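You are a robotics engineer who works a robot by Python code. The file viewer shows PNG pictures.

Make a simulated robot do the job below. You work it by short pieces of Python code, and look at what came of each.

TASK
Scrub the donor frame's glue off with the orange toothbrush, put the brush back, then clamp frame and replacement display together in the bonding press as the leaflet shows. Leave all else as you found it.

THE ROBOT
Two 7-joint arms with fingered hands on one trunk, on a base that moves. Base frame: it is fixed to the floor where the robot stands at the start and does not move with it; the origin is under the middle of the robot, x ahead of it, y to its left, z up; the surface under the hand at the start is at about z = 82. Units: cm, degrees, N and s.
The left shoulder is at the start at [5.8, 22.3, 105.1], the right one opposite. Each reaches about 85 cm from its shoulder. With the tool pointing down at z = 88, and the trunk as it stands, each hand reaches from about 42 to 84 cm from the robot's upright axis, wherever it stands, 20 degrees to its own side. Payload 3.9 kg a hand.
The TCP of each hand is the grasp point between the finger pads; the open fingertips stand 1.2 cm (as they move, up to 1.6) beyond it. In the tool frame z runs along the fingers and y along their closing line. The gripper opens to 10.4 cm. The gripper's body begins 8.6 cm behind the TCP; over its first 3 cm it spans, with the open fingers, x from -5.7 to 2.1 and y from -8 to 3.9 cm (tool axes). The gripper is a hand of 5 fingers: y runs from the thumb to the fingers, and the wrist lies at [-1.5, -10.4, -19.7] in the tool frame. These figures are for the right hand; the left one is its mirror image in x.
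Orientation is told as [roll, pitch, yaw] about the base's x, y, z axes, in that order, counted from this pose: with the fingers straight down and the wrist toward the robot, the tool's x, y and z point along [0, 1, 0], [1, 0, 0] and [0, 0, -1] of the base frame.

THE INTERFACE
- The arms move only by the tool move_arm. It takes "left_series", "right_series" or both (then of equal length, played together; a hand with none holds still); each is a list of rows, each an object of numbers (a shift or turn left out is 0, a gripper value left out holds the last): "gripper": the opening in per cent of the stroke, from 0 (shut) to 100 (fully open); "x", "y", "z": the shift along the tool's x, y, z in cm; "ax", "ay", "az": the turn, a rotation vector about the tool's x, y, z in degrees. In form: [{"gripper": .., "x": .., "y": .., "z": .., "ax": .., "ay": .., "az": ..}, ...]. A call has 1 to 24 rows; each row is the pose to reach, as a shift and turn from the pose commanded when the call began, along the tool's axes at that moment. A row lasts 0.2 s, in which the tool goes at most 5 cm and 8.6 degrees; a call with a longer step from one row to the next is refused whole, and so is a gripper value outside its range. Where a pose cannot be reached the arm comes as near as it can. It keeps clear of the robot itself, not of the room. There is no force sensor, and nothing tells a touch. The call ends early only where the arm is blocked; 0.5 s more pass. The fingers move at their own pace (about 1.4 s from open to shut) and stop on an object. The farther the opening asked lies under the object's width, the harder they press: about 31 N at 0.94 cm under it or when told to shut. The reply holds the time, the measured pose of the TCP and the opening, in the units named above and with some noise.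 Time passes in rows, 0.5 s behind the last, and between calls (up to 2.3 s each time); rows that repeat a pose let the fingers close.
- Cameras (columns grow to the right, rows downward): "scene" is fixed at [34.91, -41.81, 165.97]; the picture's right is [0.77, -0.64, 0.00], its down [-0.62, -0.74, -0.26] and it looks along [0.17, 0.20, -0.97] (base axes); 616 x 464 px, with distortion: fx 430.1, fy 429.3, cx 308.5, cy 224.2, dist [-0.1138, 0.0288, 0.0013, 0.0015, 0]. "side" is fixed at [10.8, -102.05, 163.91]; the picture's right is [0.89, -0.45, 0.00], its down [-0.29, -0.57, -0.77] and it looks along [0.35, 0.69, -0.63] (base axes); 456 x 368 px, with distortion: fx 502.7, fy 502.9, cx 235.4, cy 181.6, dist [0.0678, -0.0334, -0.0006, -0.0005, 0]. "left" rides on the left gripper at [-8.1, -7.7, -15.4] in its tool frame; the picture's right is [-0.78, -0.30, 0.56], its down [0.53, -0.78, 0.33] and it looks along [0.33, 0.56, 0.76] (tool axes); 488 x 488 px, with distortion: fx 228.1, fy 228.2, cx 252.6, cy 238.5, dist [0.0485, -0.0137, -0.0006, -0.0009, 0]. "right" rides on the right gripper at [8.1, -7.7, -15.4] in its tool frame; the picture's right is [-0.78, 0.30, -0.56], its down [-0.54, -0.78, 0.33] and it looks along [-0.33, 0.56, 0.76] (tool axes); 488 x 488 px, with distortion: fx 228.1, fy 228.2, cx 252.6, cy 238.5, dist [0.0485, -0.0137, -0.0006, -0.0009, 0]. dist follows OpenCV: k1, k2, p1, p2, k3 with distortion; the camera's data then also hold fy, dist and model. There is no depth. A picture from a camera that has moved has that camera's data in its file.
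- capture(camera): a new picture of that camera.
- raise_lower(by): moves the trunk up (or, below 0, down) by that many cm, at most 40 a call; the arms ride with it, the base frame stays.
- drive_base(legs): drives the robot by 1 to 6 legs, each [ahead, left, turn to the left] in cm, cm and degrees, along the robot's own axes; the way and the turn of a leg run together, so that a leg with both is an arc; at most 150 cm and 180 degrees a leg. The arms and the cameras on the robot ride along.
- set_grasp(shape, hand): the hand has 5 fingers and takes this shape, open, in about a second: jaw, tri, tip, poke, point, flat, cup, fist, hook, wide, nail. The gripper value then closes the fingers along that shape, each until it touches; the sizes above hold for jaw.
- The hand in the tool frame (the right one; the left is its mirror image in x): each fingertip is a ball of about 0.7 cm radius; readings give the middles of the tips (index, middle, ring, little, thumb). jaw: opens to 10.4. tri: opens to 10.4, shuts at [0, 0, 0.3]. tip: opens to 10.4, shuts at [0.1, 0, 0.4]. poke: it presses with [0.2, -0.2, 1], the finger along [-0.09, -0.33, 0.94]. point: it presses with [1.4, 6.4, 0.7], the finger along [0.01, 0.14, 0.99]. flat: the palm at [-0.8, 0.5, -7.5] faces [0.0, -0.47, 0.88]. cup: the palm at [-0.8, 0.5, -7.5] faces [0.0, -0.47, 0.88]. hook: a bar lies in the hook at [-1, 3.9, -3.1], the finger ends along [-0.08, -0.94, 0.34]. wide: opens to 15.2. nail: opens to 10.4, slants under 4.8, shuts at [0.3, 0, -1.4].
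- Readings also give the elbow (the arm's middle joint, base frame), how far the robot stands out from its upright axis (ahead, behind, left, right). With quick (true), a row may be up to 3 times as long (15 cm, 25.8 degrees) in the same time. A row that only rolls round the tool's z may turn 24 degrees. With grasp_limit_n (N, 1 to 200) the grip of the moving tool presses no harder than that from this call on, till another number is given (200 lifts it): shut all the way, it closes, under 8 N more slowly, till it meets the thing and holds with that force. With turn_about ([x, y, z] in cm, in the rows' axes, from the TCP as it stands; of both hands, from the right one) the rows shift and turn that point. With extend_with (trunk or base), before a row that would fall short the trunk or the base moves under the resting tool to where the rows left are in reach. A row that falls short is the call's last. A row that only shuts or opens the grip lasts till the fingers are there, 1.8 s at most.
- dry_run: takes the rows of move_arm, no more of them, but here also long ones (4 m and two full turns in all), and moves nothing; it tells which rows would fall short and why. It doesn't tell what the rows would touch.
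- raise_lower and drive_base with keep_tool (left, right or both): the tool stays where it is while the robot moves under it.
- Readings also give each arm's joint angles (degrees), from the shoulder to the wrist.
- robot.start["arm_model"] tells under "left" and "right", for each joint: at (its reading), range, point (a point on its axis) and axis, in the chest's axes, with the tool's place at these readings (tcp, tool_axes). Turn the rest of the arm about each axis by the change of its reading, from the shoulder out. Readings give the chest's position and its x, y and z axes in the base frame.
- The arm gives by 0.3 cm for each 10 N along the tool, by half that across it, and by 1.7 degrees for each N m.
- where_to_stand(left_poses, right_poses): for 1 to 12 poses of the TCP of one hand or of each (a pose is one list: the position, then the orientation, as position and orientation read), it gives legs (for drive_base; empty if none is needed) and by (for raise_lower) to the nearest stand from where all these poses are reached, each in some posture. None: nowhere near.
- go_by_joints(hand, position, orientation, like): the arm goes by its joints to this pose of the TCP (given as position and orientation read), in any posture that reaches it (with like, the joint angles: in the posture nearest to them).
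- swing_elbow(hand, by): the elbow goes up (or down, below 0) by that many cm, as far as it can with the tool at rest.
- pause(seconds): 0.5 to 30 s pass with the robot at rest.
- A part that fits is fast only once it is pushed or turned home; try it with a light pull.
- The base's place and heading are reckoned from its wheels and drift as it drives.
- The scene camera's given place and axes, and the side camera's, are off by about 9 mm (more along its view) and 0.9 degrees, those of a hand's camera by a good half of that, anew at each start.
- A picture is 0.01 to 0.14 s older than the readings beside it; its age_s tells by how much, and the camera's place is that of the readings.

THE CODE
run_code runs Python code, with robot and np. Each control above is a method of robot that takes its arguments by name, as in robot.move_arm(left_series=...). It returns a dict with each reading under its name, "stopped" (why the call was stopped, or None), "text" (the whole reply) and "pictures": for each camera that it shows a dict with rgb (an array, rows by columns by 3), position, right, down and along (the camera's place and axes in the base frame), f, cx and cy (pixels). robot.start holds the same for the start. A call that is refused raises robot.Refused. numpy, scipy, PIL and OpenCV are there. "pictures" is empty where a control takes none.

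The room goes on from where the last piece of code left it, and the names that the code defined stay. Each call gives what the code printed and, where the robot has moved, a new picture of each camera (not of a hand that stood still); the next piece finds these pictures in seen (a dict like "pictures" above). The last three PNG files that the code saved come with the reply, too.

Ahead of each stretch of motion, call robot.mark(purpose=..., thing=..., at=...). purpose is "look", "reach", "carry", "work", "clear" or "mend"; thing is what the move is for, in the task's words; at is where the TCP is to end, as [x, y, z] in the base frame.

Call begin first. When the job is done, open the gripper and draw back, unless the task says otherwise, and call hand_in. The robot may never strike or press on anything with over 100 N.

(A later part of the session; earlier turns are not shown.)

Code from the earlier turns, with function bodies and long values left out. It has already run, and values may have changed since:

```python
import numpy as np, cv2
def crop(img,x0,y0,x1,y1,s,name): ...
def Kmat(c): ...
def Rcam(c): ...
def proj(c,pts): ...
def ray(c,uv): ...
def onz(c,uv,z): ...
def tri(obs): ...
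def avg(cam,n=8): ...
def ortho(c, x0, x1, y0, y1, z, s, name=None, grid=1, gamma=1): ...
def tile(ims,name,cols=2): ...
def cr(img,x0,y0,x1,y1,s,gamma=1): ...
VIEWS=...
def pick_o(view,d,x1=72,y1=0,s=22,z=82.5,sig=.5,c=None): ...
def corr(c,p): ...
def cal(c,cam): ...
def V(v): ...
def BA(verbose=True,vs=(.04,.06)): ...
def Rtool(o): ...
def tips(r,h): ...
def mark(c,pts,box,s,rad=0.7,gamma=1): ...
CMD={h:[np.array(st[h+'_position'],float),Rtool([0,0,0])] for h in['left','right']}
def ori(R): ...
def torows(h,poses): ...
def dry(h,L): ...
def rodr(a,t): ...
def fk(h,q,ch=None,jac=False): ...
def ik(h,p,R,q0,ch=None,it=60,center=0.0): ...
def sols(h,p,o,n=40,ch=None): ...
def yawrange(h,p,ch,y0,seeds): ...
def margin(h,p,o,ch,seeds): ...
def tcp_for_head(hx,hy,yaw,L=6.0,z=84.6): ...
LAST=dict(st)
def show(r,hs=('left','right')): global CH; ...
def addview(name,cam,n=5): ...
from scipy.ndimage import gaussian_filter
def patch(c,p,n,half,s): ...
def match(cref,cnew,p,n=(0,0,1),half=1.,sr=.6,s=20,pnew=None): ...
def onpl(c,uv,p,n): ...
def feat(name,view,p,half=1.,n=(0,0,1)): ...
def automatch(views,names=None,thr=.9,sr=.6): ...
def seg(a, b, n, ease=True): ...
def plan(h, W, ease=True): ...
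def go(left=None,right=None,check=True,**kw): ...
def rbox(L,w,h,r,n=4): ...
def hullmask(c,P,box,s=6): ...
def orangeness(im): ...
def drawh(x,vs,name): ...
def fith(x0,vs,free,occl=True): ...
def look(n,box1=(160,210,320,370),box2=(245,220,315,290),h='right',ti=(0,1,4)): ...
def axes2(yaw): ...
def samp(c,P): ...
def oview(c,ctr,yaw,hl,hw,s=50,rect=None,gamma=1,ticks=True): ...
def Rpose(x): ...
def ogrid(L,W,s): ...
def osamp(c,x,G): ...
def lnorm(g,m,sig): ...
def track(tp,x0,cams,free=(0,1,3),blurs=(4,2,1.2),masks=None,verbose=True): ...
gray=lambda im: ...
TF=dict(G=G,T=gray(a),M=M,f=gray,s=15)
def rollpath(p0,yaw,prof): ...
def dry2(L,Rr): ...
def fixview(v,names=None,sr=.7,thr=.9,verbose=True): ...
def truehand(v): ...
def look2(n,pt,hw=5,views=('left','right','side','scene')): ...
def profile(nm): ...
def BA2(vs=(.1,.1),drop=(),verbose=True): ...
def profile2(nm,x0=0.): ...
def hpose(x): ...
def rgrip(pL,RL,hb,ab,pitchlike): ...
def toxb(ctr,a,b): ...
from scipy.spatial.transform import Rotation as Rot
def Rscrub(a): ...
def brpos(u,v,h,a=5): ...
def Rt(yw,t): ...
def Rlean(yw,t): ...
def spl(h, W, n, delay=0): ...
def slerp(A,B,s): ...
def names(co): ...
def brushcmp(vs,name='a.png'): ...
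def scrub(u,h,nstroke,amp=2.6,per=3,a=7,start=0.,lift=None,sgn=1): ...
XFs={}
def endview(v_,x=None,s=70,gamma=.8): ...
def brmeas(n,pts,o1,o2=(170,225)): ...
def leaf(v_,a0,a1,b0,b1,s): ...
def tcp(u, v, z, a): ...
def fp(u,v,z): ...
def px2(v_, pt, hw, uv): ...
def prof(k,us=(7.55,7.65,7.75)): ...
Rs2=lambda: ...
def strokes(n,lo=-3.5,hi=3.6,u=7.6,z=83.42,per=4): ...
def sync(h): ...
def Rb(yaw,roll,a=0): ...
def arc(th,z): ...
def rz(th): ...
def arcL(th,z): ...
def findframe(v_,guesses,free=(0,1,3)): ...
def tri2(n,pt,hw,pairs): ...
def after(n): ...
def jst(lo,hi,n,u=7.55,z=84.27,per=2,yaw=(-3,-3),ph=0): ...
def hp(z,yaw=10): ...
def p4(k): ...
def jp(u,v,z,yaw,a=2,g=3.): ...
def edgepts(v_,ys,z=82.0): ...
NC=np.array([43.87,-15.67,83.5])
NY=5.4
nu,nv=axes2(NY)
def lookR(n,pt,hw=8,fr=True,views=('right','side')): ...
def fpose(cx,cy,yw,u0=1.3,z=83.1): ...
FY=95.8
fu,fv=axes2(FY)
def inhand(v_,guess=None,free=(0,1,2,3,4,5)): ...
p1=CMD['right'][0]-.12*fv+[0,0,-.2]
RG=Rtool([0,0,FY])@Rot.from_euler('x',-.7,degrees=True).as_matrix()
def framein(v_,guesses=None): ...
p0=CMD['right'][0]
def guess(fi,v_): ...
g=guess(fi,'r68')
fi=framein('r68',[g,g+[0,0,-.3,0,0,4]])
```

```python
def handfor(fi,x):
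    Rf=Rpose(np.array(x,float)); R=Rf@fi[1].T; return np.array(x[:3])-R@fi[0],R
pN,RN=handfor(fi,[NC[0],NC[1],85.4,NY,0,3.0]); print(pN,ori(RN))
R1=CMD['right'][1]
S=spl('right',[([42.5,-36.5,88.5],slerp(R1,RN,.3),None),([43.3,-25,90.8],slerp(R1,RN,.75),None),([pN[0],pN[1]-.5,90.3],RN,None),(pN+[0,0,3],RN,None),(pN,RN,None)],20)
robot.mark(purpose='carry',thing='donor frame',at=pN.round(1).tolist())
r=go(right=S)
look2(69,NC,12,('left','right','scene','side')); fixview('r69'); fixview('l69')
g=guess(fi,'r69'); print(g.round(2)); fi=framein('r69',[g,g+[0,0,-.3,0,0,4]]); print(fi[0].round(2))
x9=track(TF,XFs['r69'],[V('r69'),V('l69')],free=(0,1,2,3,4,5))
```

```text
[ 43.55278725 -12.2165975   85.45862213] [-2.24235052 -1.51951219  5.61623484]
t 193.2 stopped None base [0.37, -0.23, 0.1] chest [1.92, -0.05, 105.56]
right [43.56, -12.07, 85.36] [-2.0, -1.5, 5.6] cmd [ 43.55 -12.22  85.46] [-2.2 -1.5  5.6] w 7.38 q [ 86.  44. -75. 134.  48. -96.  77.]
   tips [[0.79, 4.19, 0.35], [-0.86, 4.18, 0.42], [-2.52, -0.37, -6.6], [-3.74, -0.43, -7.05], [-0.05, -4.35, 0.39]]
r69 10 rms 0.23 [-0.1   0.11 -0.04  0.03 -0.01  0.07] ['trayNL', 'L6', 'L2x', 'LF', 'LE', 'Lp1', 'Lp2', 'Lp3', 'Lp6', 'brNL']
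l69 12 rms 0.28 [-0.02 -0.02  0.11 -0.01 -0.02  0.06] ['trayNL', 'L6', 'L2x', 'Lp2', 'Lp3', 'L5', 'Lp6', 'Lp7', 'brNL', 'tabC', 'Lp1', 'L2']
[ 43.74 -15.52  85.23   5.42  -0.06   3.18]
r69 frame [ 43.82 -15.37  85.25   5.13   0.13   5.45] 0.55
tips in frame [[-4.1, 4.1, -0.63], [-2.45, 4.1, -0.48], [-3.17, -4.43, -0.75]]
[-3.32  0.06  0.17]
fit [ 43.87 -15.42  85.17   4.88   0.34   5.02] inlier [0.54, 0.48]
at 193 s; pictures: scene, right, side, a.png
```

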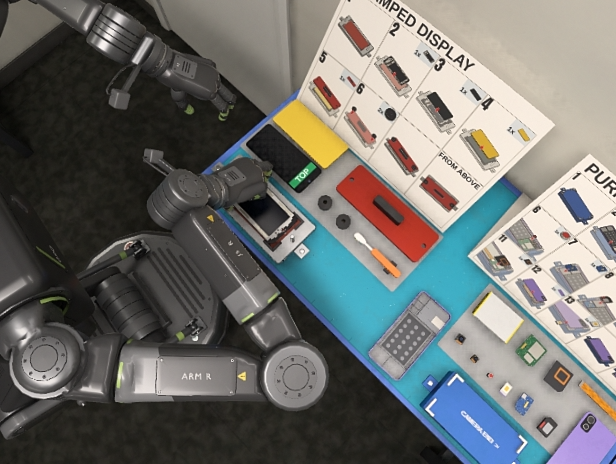

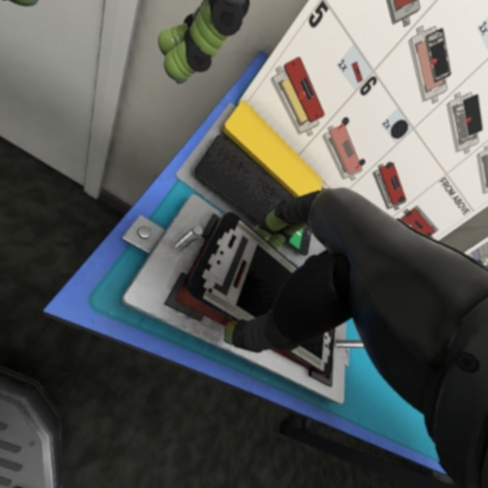

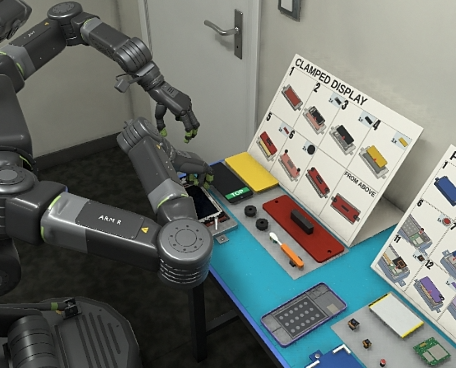

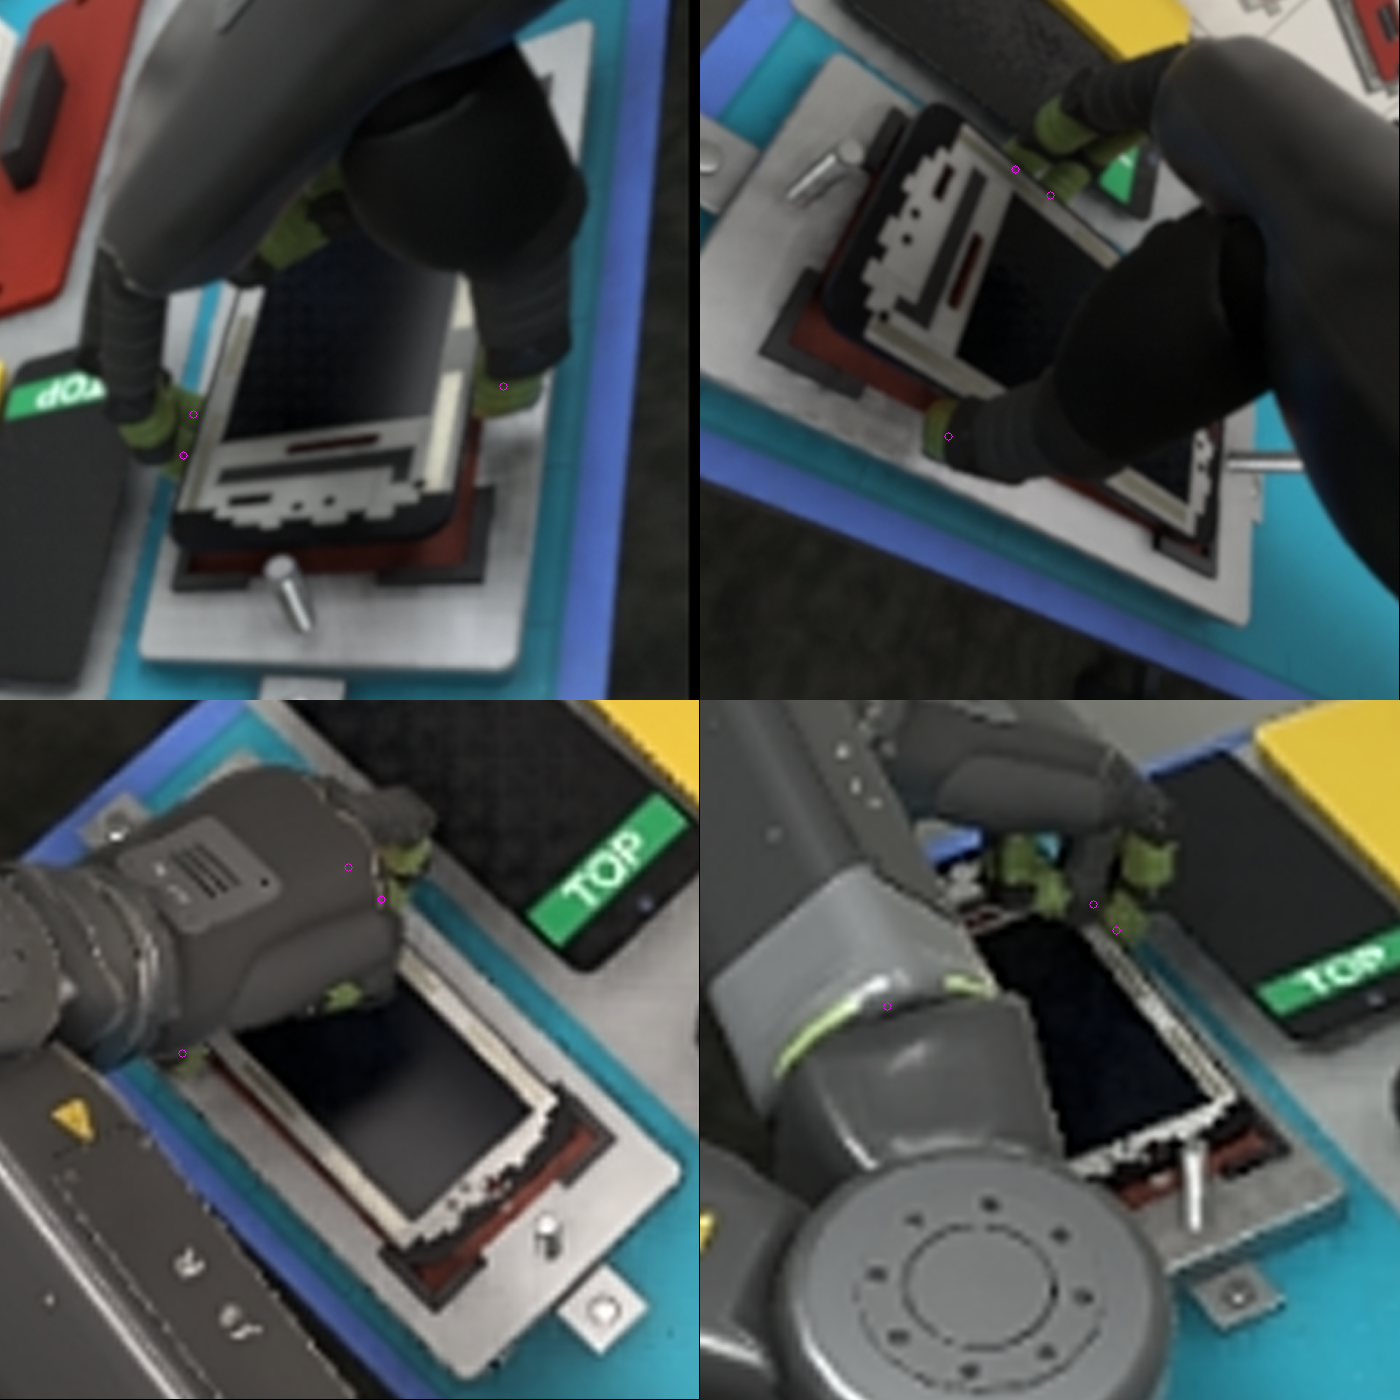

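```python
def edge1(v_,P0,d,rng=.45,along=None,ws=(0,),ch=None,sign=0):
    # strongest edge along direction d about P0, averaged along the edge
    s=np.arange(-rng,rng,.01); P=np.array([[P0+w*along+t*d for t in s] for w in ws]); im,ok=samp(V(v_),P)
    if not ok.all(): return np.nan
    f=im.mean(0); f=f.mean(-1) if ch is None else f@np.array(ch); g=np.gradient(gaussian_filter(f,3)); g=np.abs(g) if sign==0 else np.maximum(sign*g,0); g[:4]=0; g[-4:]=0
    i=np.argmax(g); lo=max(i-10,0); w=np.maximum(g[lo:i+11]-.5*g[i],0); return float((s[lo:i+11]*w).sum()/w.sum())
for v_ in ('r60','r59','r61','r63','r1','l31','r31'):
    x_=XFs[v_] if v_ not in('r1','l31','r31','r63') else track(TF,np.r_[XFs[v_][:2],82.35,XFs[v_][3],0,0],[V(v_)],verbose=False)
    u,v=axes2(x_[3]); c=x_[:3]; cam=V(v_)['position']-c; W=np.arange(-.8,.9,.2)
    print(v_,'cam',np.round([cam@u,cam@v],0),'u-',round(-8.2+edge1(v_,c-8.2*u,u,along=v,ws=W,ch=[0,0,1],sign=-1),2),'u+',round(8.2+edge1(v_,c+8.2*u-2*v,u,along=v,ws=W,ch=[0,0,1],sign=1),2),
      'v-',round(-3.73+edge1(v_,c-3.73*v-4.5*u,v,along=u,ws=W,ch=[-1,0,1],sign=-1),2),'v+',round(3.73+edge1(v_,c+3.73*v-4.5*u,v,along=u,ws=W,ch=[-1,0,1],sign=1),2))
for v_ in ('l59','r60','r61','r62','r30','scene60','scene30'):
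    W=np.arange(-.8,.9,.2); o=[1,0,-1]
    print(v_,'u-',round(-8.25+edge1(v_,NC-8.25*nu-1*nv,nu,along=nv,ws=W/2,ch=o,sign=1),2),'u+',round(8.25+edge1(v_,NC+8.25*nu,nu,along=nv,ws=W,ch=o,sign=-1),2),
     'v-',[round(-3.8+edge1(v_,NC-3.8*nv+a*nu,nv,along=nu,ws=W,ch=o,sign=1),2) for a in (-4,4.5)],'v+',[round(3.8+edge1(v_,NC+3.8*nv+a*nu,nv,along=nu,ws=W,ch=o,sign=-1),2) for a in (-4,4.5)])
```

```text
r60 cam [-12.   2.] u- -8.31 u+ 8.15 v- -3.73 v+ 3.75
r59 cam [-12.   4.] u- -8.34 u+ 8.15 v- nan v+ 3.75
r61 cam [-8. -8.] u- -8.24 u+ 8.17 v- -3.76 v+ 3.79
r63 cam [-8. -8.] u- -8.24 u+ 8.15 v- -3.76 v+ 3.78
r1 cam [-7.  2.] u- -8.26 u+ 8.16 v- -3.73 v+ 3.78
l31 cam [-10.  -6.] u- -8.3 u+ 8.28 v- -3.75 v+ 3.4
r31 cam [ 6. -5.] u- -8.21 u+ 8.1 v- -3.73 v+ 3.39
l59 u- -8.24 u+ 8.25 v- [-3.82, -3.79] v+ [3.73, 3.76]
r60 u- nan u+ 8.24 v- [nan, nan] v+ [nan, nan]
r61 u- nan u+ 8.26 v- [nan, nan] v+ [nan, 3.76]
r62 u- nan u+ 8.26 v- [nan, nan] v+ [nan, 3.76]
code144:7: RuntimeWarning: invalid value encountered in scalar divide
  i=np.argmax(g); lo=max(i-10,0); w=np.maximum(g[lo:i+11]-.5*g[i],0); return float((s[lo:i+11]*w).sum()/w.sum())
r30 u- -8.66 u+ 8.21 v- [-3.82, -3.75] v+ [nan, 3.76]
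scene60 u- -8.26 u+ 8.28 v- [-3.81, -3.82] v+ [3.79, 3.88]
scene30 u- -7.89 u+ 8.24 v- [-3.81, -3.82] v+ [3.79, 3.74]
at 193 s; pictures: none, as the robot has not moved
```

```python
NC=NC-.025*nv
def rrect(L,Wd,r,n=6):
    P=[]
    for sx,sy,a0 in ((1,1,0),(-1,1,90),(-1,-1,180),(1,-1,270)):
        for a in np.radians(np.linspace(a0,a0+90,n)): P.append([sx*(L/2-r)+r*np.cos(a),sy*(Wd/2-r)+r*np.sin(a),0])
    return np.array(P)
FO=rrect(16.38,7.5,.95)+[-.04,.01,0]
def nestlines(z=83.82):
    L=[]
    for su in (1,-1):
        for sv in (1,-1):
            L.append(np.array([NC+su*a*nu+sv*b*nv+[0,0,z-83.5] for a,b in ((5.85,3.785),(8.25,3.785),(8.25,1.82),(8.75,1.82),(8.75,4.3),(5.85,4.3),(5.85,3.785))]))
    return L
def overlay(views,curves,pt,hw,name='a.png',px=680,cols=2,gamma=.7):
    ims=[]
    for v_ in views:
        if isinstance(v_,tuple): v_,pt_=v_
        else: pt_=pt
        c=V(v_); q=proj(c,pt_); k=hw*c['f']/((pt_-c['position'])@c['along']); box=np.array((q[0]-k,q[1]-k,q[0]+k,q[1]+k)); s=px/2/k
        im=cr(c['rgb'],*box,s,gamma).copy()
        for P,col in curves:
            uv=(proj(c,P)-box[:2])*s; cv2.polylines(im,[np.round(uv*8).astype(np.int32)],False,col,1,cv2.LINE_AA,3)
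        cv2.putText(im,v_,(5,15),0,.6,(255,255,0),1); ims.append(im)
    tile(ims,name,cols)
def fcurve(x,O=None,dz=0): 
    O=FO if O is None else O; P=x[:3]+(O+[0,0,dz])@Rpose(x).T; return np.vstack([P,P[:1]])
def relnest(x,L=8.19,o=(-.04,.01)):
    Rf=Rpose(x); out=[]
    for a in (-L,L):
        p=x[:3]+Rf@[a+o[0],o[1],0]-NC; out.append([p@nu,p@nv,p[2]])
    print('ends in nest (u,v,top over pad):',np.round(out,2).tolist(),'tilt',np.round(x[4:],2)); return np.array(out)
for vs in (['r69'],['r69','l69'],['r69','l69','scene69'],['r69','l69','scene69','side69'],['l69','scene69']):
    x9=track(TF,XFs['r69'],[V(k) for k in vs],free=(0,1,2,3,4,5)); relnest(x9)
    if len(vs)==3: xb=x9
cur=[(fcurve(xb),(0,255,0))]+[(P,(0,255,255)) for P in nestlines()]
overlay([('r69',NC-7*nu),('l69',NC-7*nu),('scene69',NC+7*nu),('r69',NC+7*nu)],cur,NC,6)
```

```text
fit [ 43.82 -15.37  85.25   5.13   0.15   5.44] inlier [0.55]
ends in nest (u,v,top over pad): [[-8.5, 0.05, 2.53], [7.81, -0.03, 0.98]] tilt [0.15 5.44]
fit [ 43.87 -15.42  85.17   4.88   0.34   5.02] inlier [0.54, 0.48]
ends in nest (u,v,top over pad): [[-8.45, 0.13, 2.39], [7.87, -0.01, 0.96]] tilt [0.34 5.02]
fit [ 43.89 -15.43  85.14   4.95   0.46   4.96] inlier [0.54, 0.48, 0.29]
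ends in nest (u,v,top over pad): [[-8.43, 0.14, 2.36], [7.89, 0.02, 0.94]] tilt [0.46 4.96]
fit [ 43.89 -15.43  85.15   4.97   0.43   5.01] inlier [0.54, 0.48, 0.28, 0.22]
ends in nest (u,v,top over pad): [[-8.43, 0.14, 2.37], [7.88, 0.02, 0.93]] tilt [0.43 5.01]
fit [ 43.9  -15.46  85.14   4.93   0.47   4.59] inlier [0.48, 0.29]
ends in nest (u,v,top over pad): [[-8.4, 0.16, 2.3], [7.92, 0.02, 0.99]] tilt [0.47 4.59]
at 193 s; pictures: a.png
```

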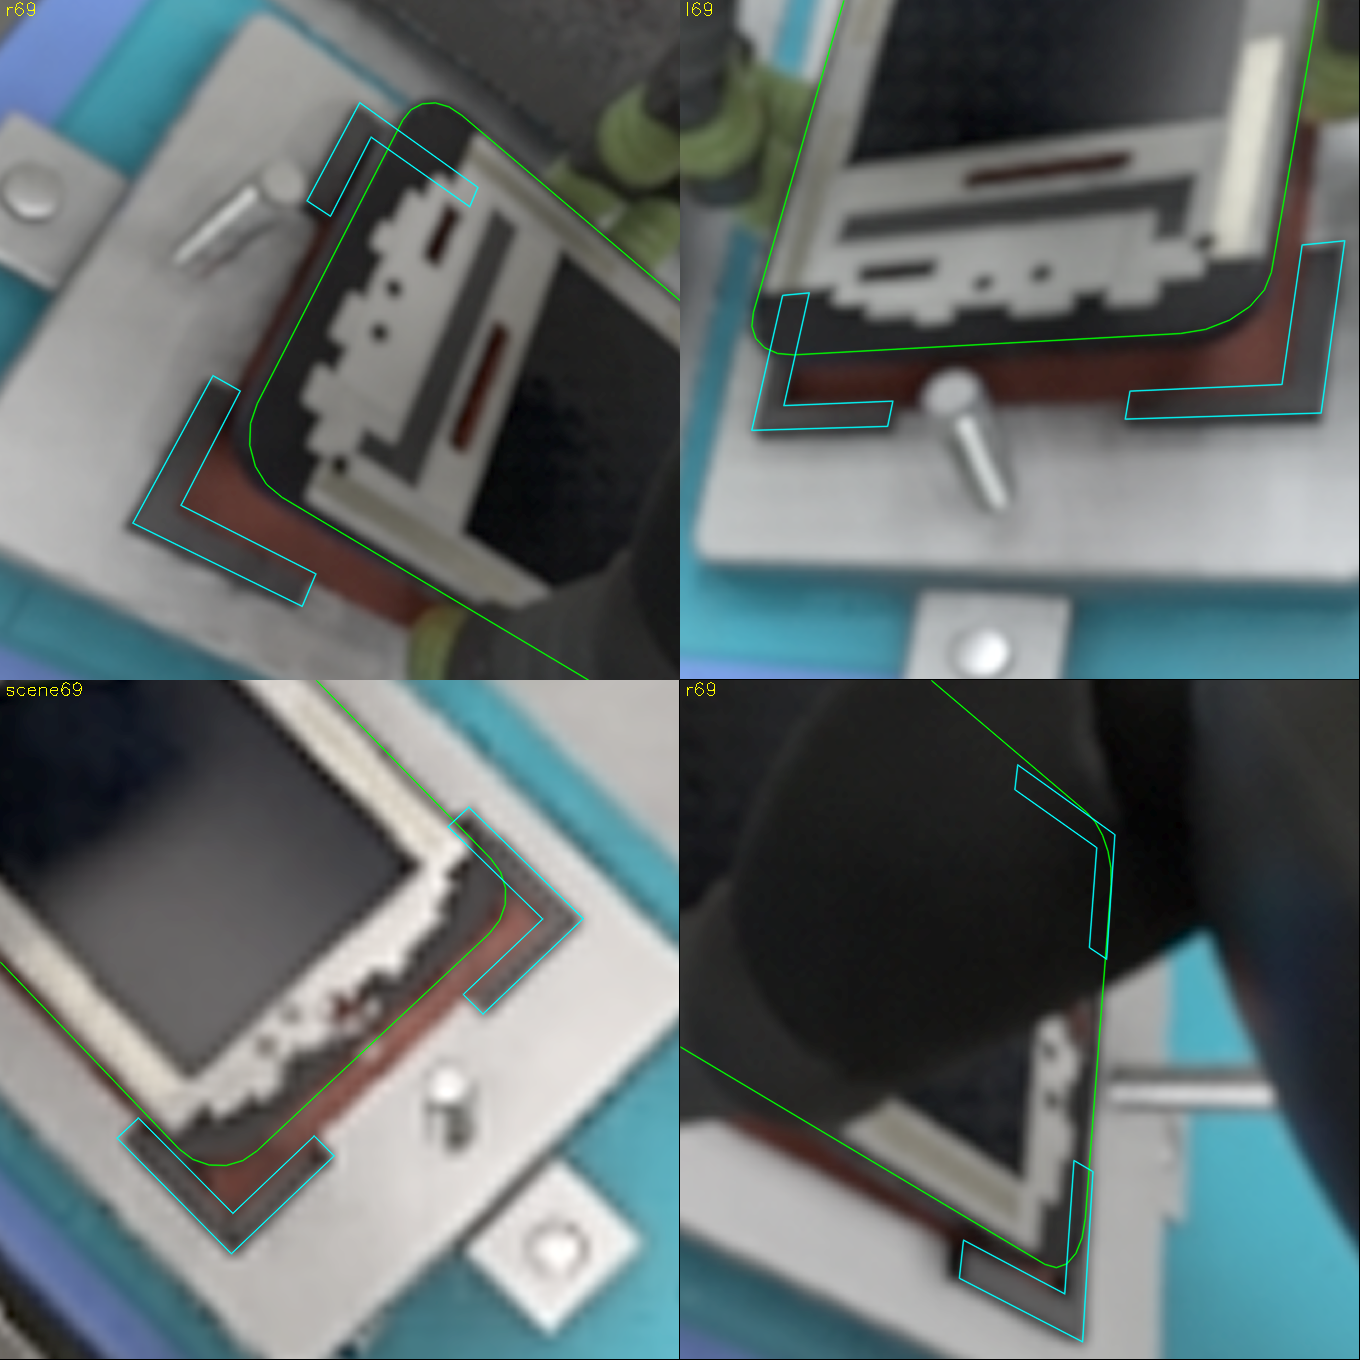

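```python
import inspect
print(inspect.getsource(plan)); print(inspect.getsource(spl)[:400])
for cam in ('left','right','side','scene'):
    nm=(cam[0] if cam in('left','right') else cam)+'70'; addview(nm,cam,6)
fixview('r70'); fixview('l70')
print(xb.round(2)); 
x1=track(TF,xb,[V('r70')],free=(0,1,2,3,4,5)); relnest(x1)
x2=track(TF,xb,[V('r70'),V('l70')],free=(0,1,2,3,4,5)); relnest(x2)
cur=[(fcurve(xb),(0,255,0))]+[(L,(255,0,255)) for L in nestlines()]
overlay(['l70','r70','side70','scene70'],cur,NC+[0,0,1],11)
print(tips(LAST,'right').round(2))
```

```text
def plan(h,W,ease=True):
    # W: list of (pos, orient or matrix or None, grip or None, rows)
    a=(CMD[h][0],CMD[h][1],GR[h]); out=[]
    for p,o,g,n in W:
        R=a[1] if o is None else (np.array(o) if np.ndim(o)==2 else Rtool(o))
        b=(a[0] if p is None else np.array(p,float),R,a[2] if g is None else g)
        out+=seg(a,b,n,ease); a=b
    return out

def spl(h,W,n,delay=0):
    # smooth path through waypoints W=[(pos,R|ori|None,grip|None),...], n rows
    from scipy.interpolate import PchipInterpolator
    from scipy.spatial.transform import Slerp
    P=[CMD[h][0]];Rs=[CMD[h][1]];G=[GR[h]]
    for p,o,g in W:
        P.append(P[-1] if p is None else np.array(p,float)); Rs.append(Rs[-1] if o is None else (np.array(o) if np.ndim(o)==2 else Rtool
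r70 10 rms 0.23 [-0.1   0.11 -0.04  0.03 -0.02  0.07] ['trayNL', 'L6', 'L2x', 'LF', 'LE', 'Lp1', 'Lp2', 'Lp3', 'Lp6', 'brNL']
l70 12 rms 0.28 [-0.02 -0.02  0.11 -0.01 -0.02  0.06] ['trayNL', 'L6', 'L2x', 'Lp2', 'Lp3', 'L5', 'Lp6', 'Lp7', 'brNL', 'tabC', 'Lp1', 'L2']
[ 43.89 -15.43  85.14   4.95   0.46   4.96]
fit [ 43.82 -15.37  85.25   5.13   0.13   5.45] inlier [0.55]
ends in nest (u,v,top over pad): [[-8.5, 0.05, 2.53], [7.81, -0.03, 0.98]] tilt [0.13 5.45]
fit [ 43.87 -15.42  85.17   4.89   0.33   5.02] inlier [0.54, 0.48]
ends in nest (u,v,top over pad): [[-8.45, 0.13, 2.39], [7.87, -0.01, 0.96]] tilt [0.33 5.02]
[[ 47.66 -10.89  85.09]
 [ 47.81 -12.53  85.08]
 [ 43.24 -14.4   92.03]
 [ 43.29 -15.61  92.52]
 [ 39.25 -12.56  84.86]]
at 193 s; pictures: a.png
```

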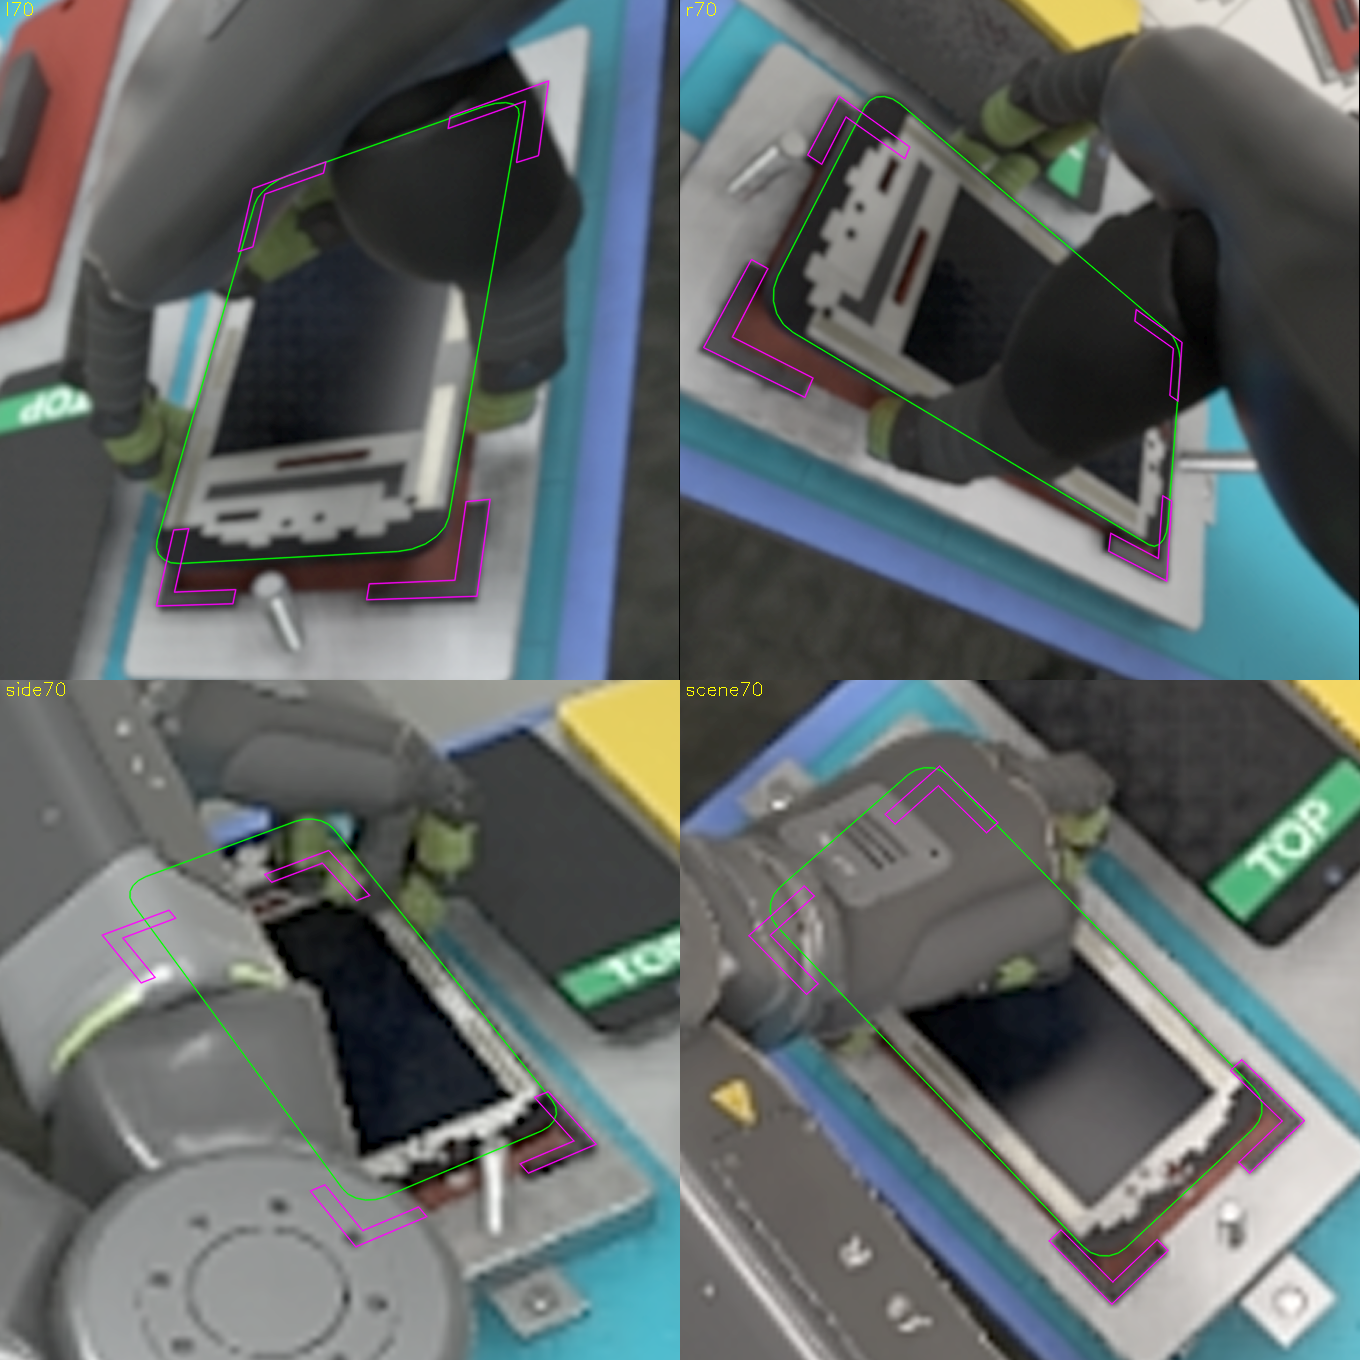

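```python
def rigid(h,xa,xw):
    Ra,Rw=Rpose(np.array(xa,float)),Rpose(np.array(xw,float)); D=Rw@Ra.T
    return np.array(xw[:3])+D@(CMD[h][0]-np.array(xa[:3])),D@CMD[h][1]
xa=(xb+x2)/2; relnest(xa)
def wantx(uend,vend,top,yaw,tu,tv,L=8.19,o=(-.04,.01)):
    x=np.array([0,0,0,yaw,tu,tv],float); x[:3]=NC+uend*nu+vend*nv+[0,0,top]-Rpose(x)@[L+o[0],o[1],0]; return x
xw1=wantx(8.02,0,.78,5.4,0,5.0); xw2=wantx(8.05,0,.40,5.4,0,5.0); relnest(xw2)
p1,R1_=rigid('right',xa,xw1); p2,R2_=rigid('right',xa,xw2); print(p1.round(2),p2.round(2),ori(R2_).round(1))
robot.mark(purpose='carry',thing='donor frame',at=[float(a) for a in p2])
r=go(right=plan('right',[(p1,R1_,None,3),(p2,R2_,None,3)]))
for cam in ('left','right','side','scene'):
    nm=(cam[0] if cam in('left','right') else cam)+'71'; addview(nm,cam,6)
fixview('r71'); fixview('l71')
x1=track(TF,xw2,[V('r71')],free=(0,1,2,3,4,5)); relnest(x1)
x2=track(TF,xw2,[V('r71'),V('l71')],free=(0,1,2,3,4,5)); relnest(x2)
cur=[(fcurve(x2),(0,255,0))]+[(L,(255,0,255)) for L in nestlines()]
overlay([('l71',NC-6*nu),'r71',('side71',NC+7*nu),('scene71',NC+7*nu)],cur,NC+[0,0,1],9)
print(tips(LAST,'right').round(2))
```

```text
ends in nest (u,v,top over pad): [[-8.44, 0.14, 2.37], [7.88, 0.0, 0.95]] tilt [0.4  4.99]
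ends in nest (u,v,top over pad): [[-8.27, -0.0, 1.83], [8.05, -0.0, 0.4]] tilt [0. 5.]
[ 43.47 -12.37  85.29] [ 43.47 -12.4   84.91] [-2.2 -1.1  6.1]
t 195.1 stopped None base [0.37, -0.23, 0.1] chest [1.91, -0.05, 105.56]
right [43.55, -12.16, 85.12] [-2.3, -1.0, 6.3] cmd [ 43.47 -12.4   84.91] [-2.2 -1.1  6.1] w 7.35 q [ 86.  44. -76. 134.  48. -95.  76.]
   tips [[0.79, 4.19, 0.35], [-0.86, 4.18, 0.42], [-2.52, -0.37, -6.6], [-3.74, -0.43, -7.05], [0.01, -4.32, 0.28]]
r71 9 rms 0.23 [-0.15  0.12 -0.02 -0.02  0.07 -0.03] ['trayNL', 'L6', 'L2x', 'LF', 'Lp1', 'Lp2', 'Lp3', 'Lp6', 'brNL']
l71 12 rms 0.26 [-0.03 -0.03  0.1   0.01 -0.01  0.06] ['trayNL', 'L6', 'L2x', 'Lp2', 'Lp3', 'L5', 'Lp6', 'Lp7', 'brNL', 'tabC', 'Lp1', 'L2']
fit [ 43.9  -15.63  84.9    6.15  -0.47   4.88] inlier [0.54]
ends in nest (u,v,top over pad): [[-8.23, -0.03, 2.1], [8.09, 0.18, 0.71]] tilt [-0.47  4.88]
fit [ 43.95 -15.68  84.83   5.92  -0.25   4.45] inlier [0.54, 0.5]
ends in nest (u,v,top over pad): [[-8.19, 0.04, 1.96], [8.14, 0.19, 0.69]] tilt [-0.25  4.45]
[[ 47.64 -10.93  84.81]
 [ 47.81 -12.57  84.81]
 [ 43.31 -14.45  91.81]
 [ 43.38 -15.65  92.31]
 [ 39.26 -12.63  84.76]]
at 195 s; pictures: scene, right, side, a.png
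```

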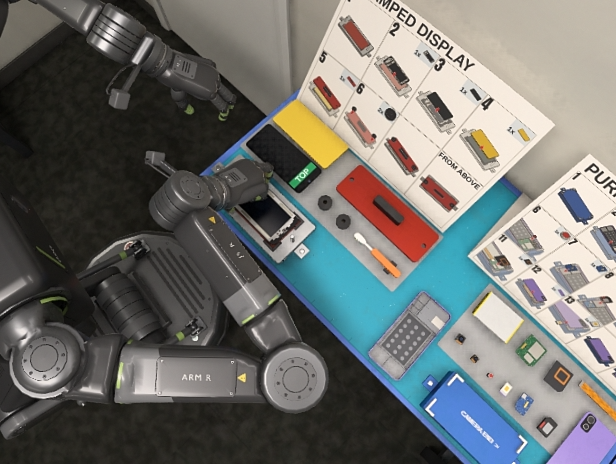

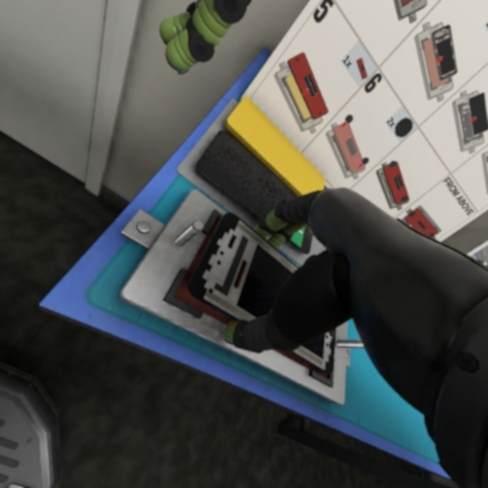

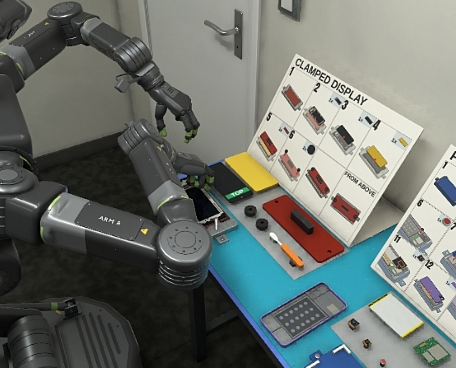

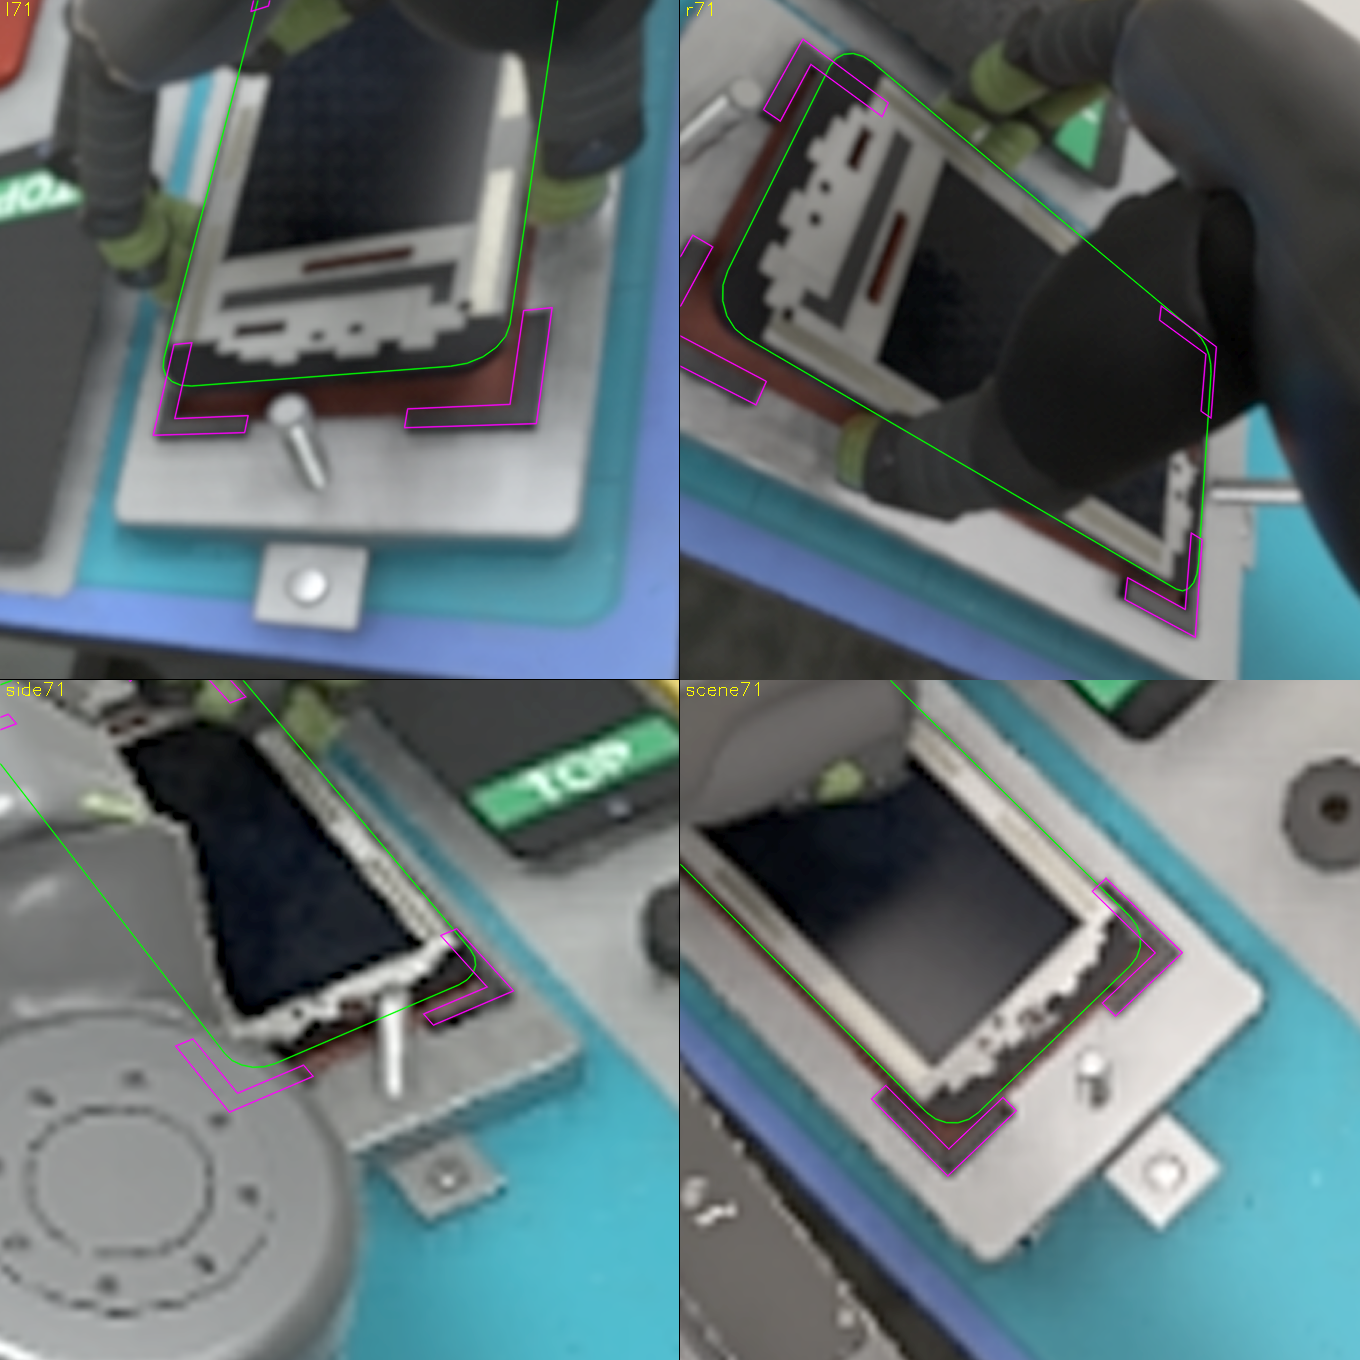

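```python
xa=(x1+2*x2)/3; relnest(xa)
xw1=wantx(8.10,-.03,.66,5.3,-.2,4.6); xw2=wantx(8.10,-.03,.5,5.3,-.2,4.6); relnest(xw2)
p1,R1_=rigid('right',xa,xw1); p2,R2_=rigid('right',xa,xw2); print(p1.round(2),p2.round(2),ori(R2_).round(1))
robot.mark(purpose='carry',thing='donor frame',at=[float(a) for a in p2])
r=go(right=plan('right',[(p1,R1_,None,2),(p2,R2_,None,2)]))
def seeF(n,x0,hw=9,tp=None,O=None):
    tp=tp or TF
    for cam in ('left','right','side','scene'):
        nm=(cam[0] if cam in('left','right') else cam)+str(n); addview(nm,cam,6)
    fixview(f'r{n}',verbose=False); fixview(f'l{n}',verbose=False)
    x1=track(tp,x0,[V(f'r{n}')],free=(0,1,2,3,4,5)); relnest(x1)
    x2=track(tp,x0,[V(f'r{n}'),V(f'l{n}')],free=(0,1,2,3,4,5)); relnest(x2)
    cur=[(fcurve(x2,O),(0,255,0))]+[(L,(255,0,255)) for L in nestlines()]
    overlay([(f'l{n}',NC-6*nu),f'r{n}',(f'side{n}',NC+7*nu),(f'scene{n}',NC+7*nu)],cur,NC+[0,0,1],hw)
    print(tips(LAST,'right')[[0,1,4]].round(2).tolist())
    return x1,x2
x1,x2=seeF(72,xw2)
```

```text
ends in nest (u,v,top over pad): [[-8.2, 0.02, 2.01], [8.12, 0.19, 0.7]] tilt [-0.32  4.59]
ends in nest (u,v,top over pad): [[-8.23, -0.0, 1.81], [8.1, -0.03, 0.5]] tilt [-0.2  4.6]
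[ 43.39 -12.38  84.88] [ 43.39 -12.38  84.72] [-2.2 -1.2  5.4]
t 196.4 stopped None base [0.37, -0.23, 0.1] chest [1.91, -0.05, 105.56]
right [43.42, -12.28, 84.77] [-2.1, -1.3, 5.6] cmd [ 43.39 -12.38  84.72] [-2.2 -1.2  5.4] w 7.25 q [ 85.  44. -76. 135.  47. -95.  77.]
   tips [[0.79, 4.19, 0.35], [-0.91, 4.19, 0.35], [-2.52, -0.37, -6.6], [-3.74, -0.43, -7.05], [0.17, -4.3, 0.29]]
fit [ 43.63 -15.69  84.82   4.47  -0.09   3.82] inlier [0.54]
ends in nest (u,v,top over pad): [[-8.21, -0.07, 1.86], [8.13, -0.34, 0.77]] tilt [-0.09  3.82]
fit [ 43.67 -15.73  84.74   4.26   0.22   3.33] inlier [0.54, 0.47]
ends in nest (u,v,top over pad): [[-8.17, -0.0, 1.72], [8.18, -0.33, 0.77]] tilt [0.22 3.33]
[[47.52, -11.1, 84.49], [47.69, -12.79, 84.55], [39.13, -12.54, 84.38]]
at 196 s; pictures: scene, side, a.png
```

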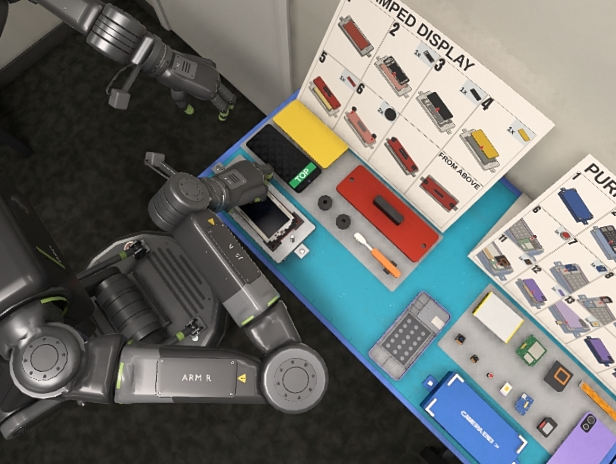

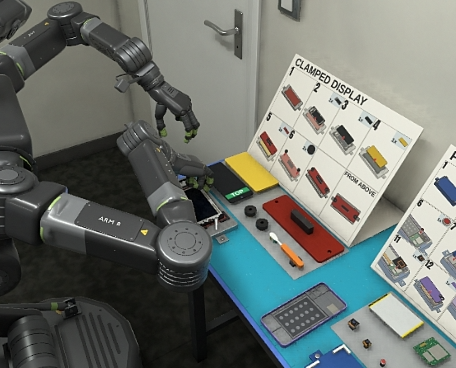

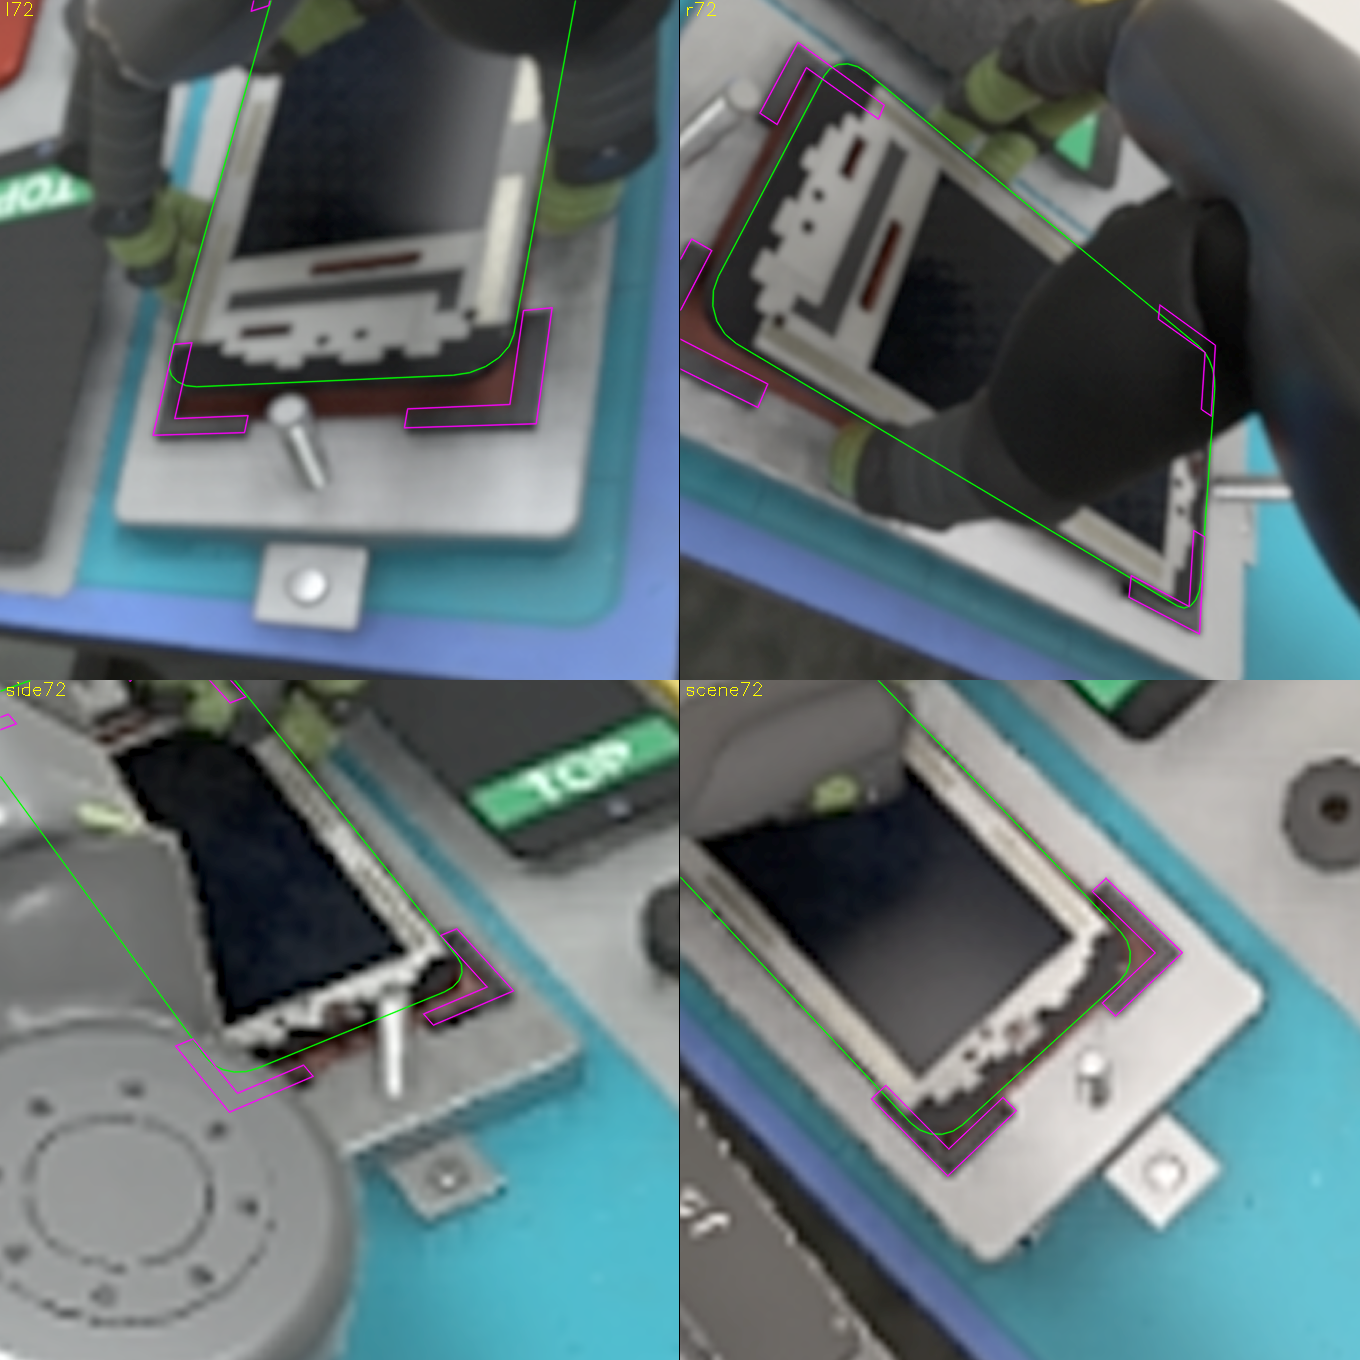

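```python
xa=(x1+2*x2)/3; relnest(xa)
xA=wantx(8.00,-.33,.55,4.35,-2.0,4.7); xB=wantx(8.00,.03,.52,5.5,-2.0,4.9); relnest(xB)
pA,RA=rigid('right',xa,xA); pB,RB=rigid('right',xa,xB); print(pA.round(2),pB.round(2),ori(RB).round(1))
robot.mark(purpose='carry',thing='donor frame',at=[float(a) for a in pB])
r=go(right=plan('right',[(pA,RA,None,3),(pB,RB,None,5)]))
x1,x2=seeF(73,xB)
```

```text
ends in nest (u,v,top over pad): [[-8.18, -0.03, 1.77], [8.16, -0.33, 0.77]] tilt [0.12 3.49]
ends in nest (u,v,top over pad): [[-8.32, 0.0, 1.92], [8.0, 0.03, 0.52]] tilt [-2.   4.9]
[ 43.37 -12.23  84.74] [ 43.5  -12.22  84.75] [-0.8  0.8  6.7]
t 198.2 stopped None base [0.37, -0.23, 0.1] chest [1.91, -0.05, 105.56]
right [43.4, -12.05, 84.79] [-0.9, 0.6, 6.4] cmd [ 43.5  -12.22  84.75] [-0.8  0.8  6.7] w 7.21 q [ 85.  45. -75. 134.  50. -94.  76.]
   tips [[0.79, 4.19, 0.35], [-0.82, 4.28, 0.27], [-2.52, -0.37, -6.6], [-3.74, -0.43, -7.05], [0.02, -4.29, 0.23]]
fit [ 43.69 -15.54  84.68   6.36  -1.89   4.98] inlier [0.53]
ends in nest (u,v,top over pad): [[-8.35, -0.27, 1.89], [7.97, 0.0, 0.47]] tilt [-1.89  4.98]
fit [ 43.73 -15.57  84.63   6.15  -1.81   4.75] inlier [0.53, 0.51]
ends in nest (u,v,top over pad): [[-8.32, -0.2, 1.81], [8.0, 0.01, 0.45]] tilt [-1.81  4.75]
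[[47.47, -10.8, 84.38], [47.74, -12.39, 84.49], [39.13, -12.51, 84.6]]
at 198 s; pictures: scene, side, a.png
```

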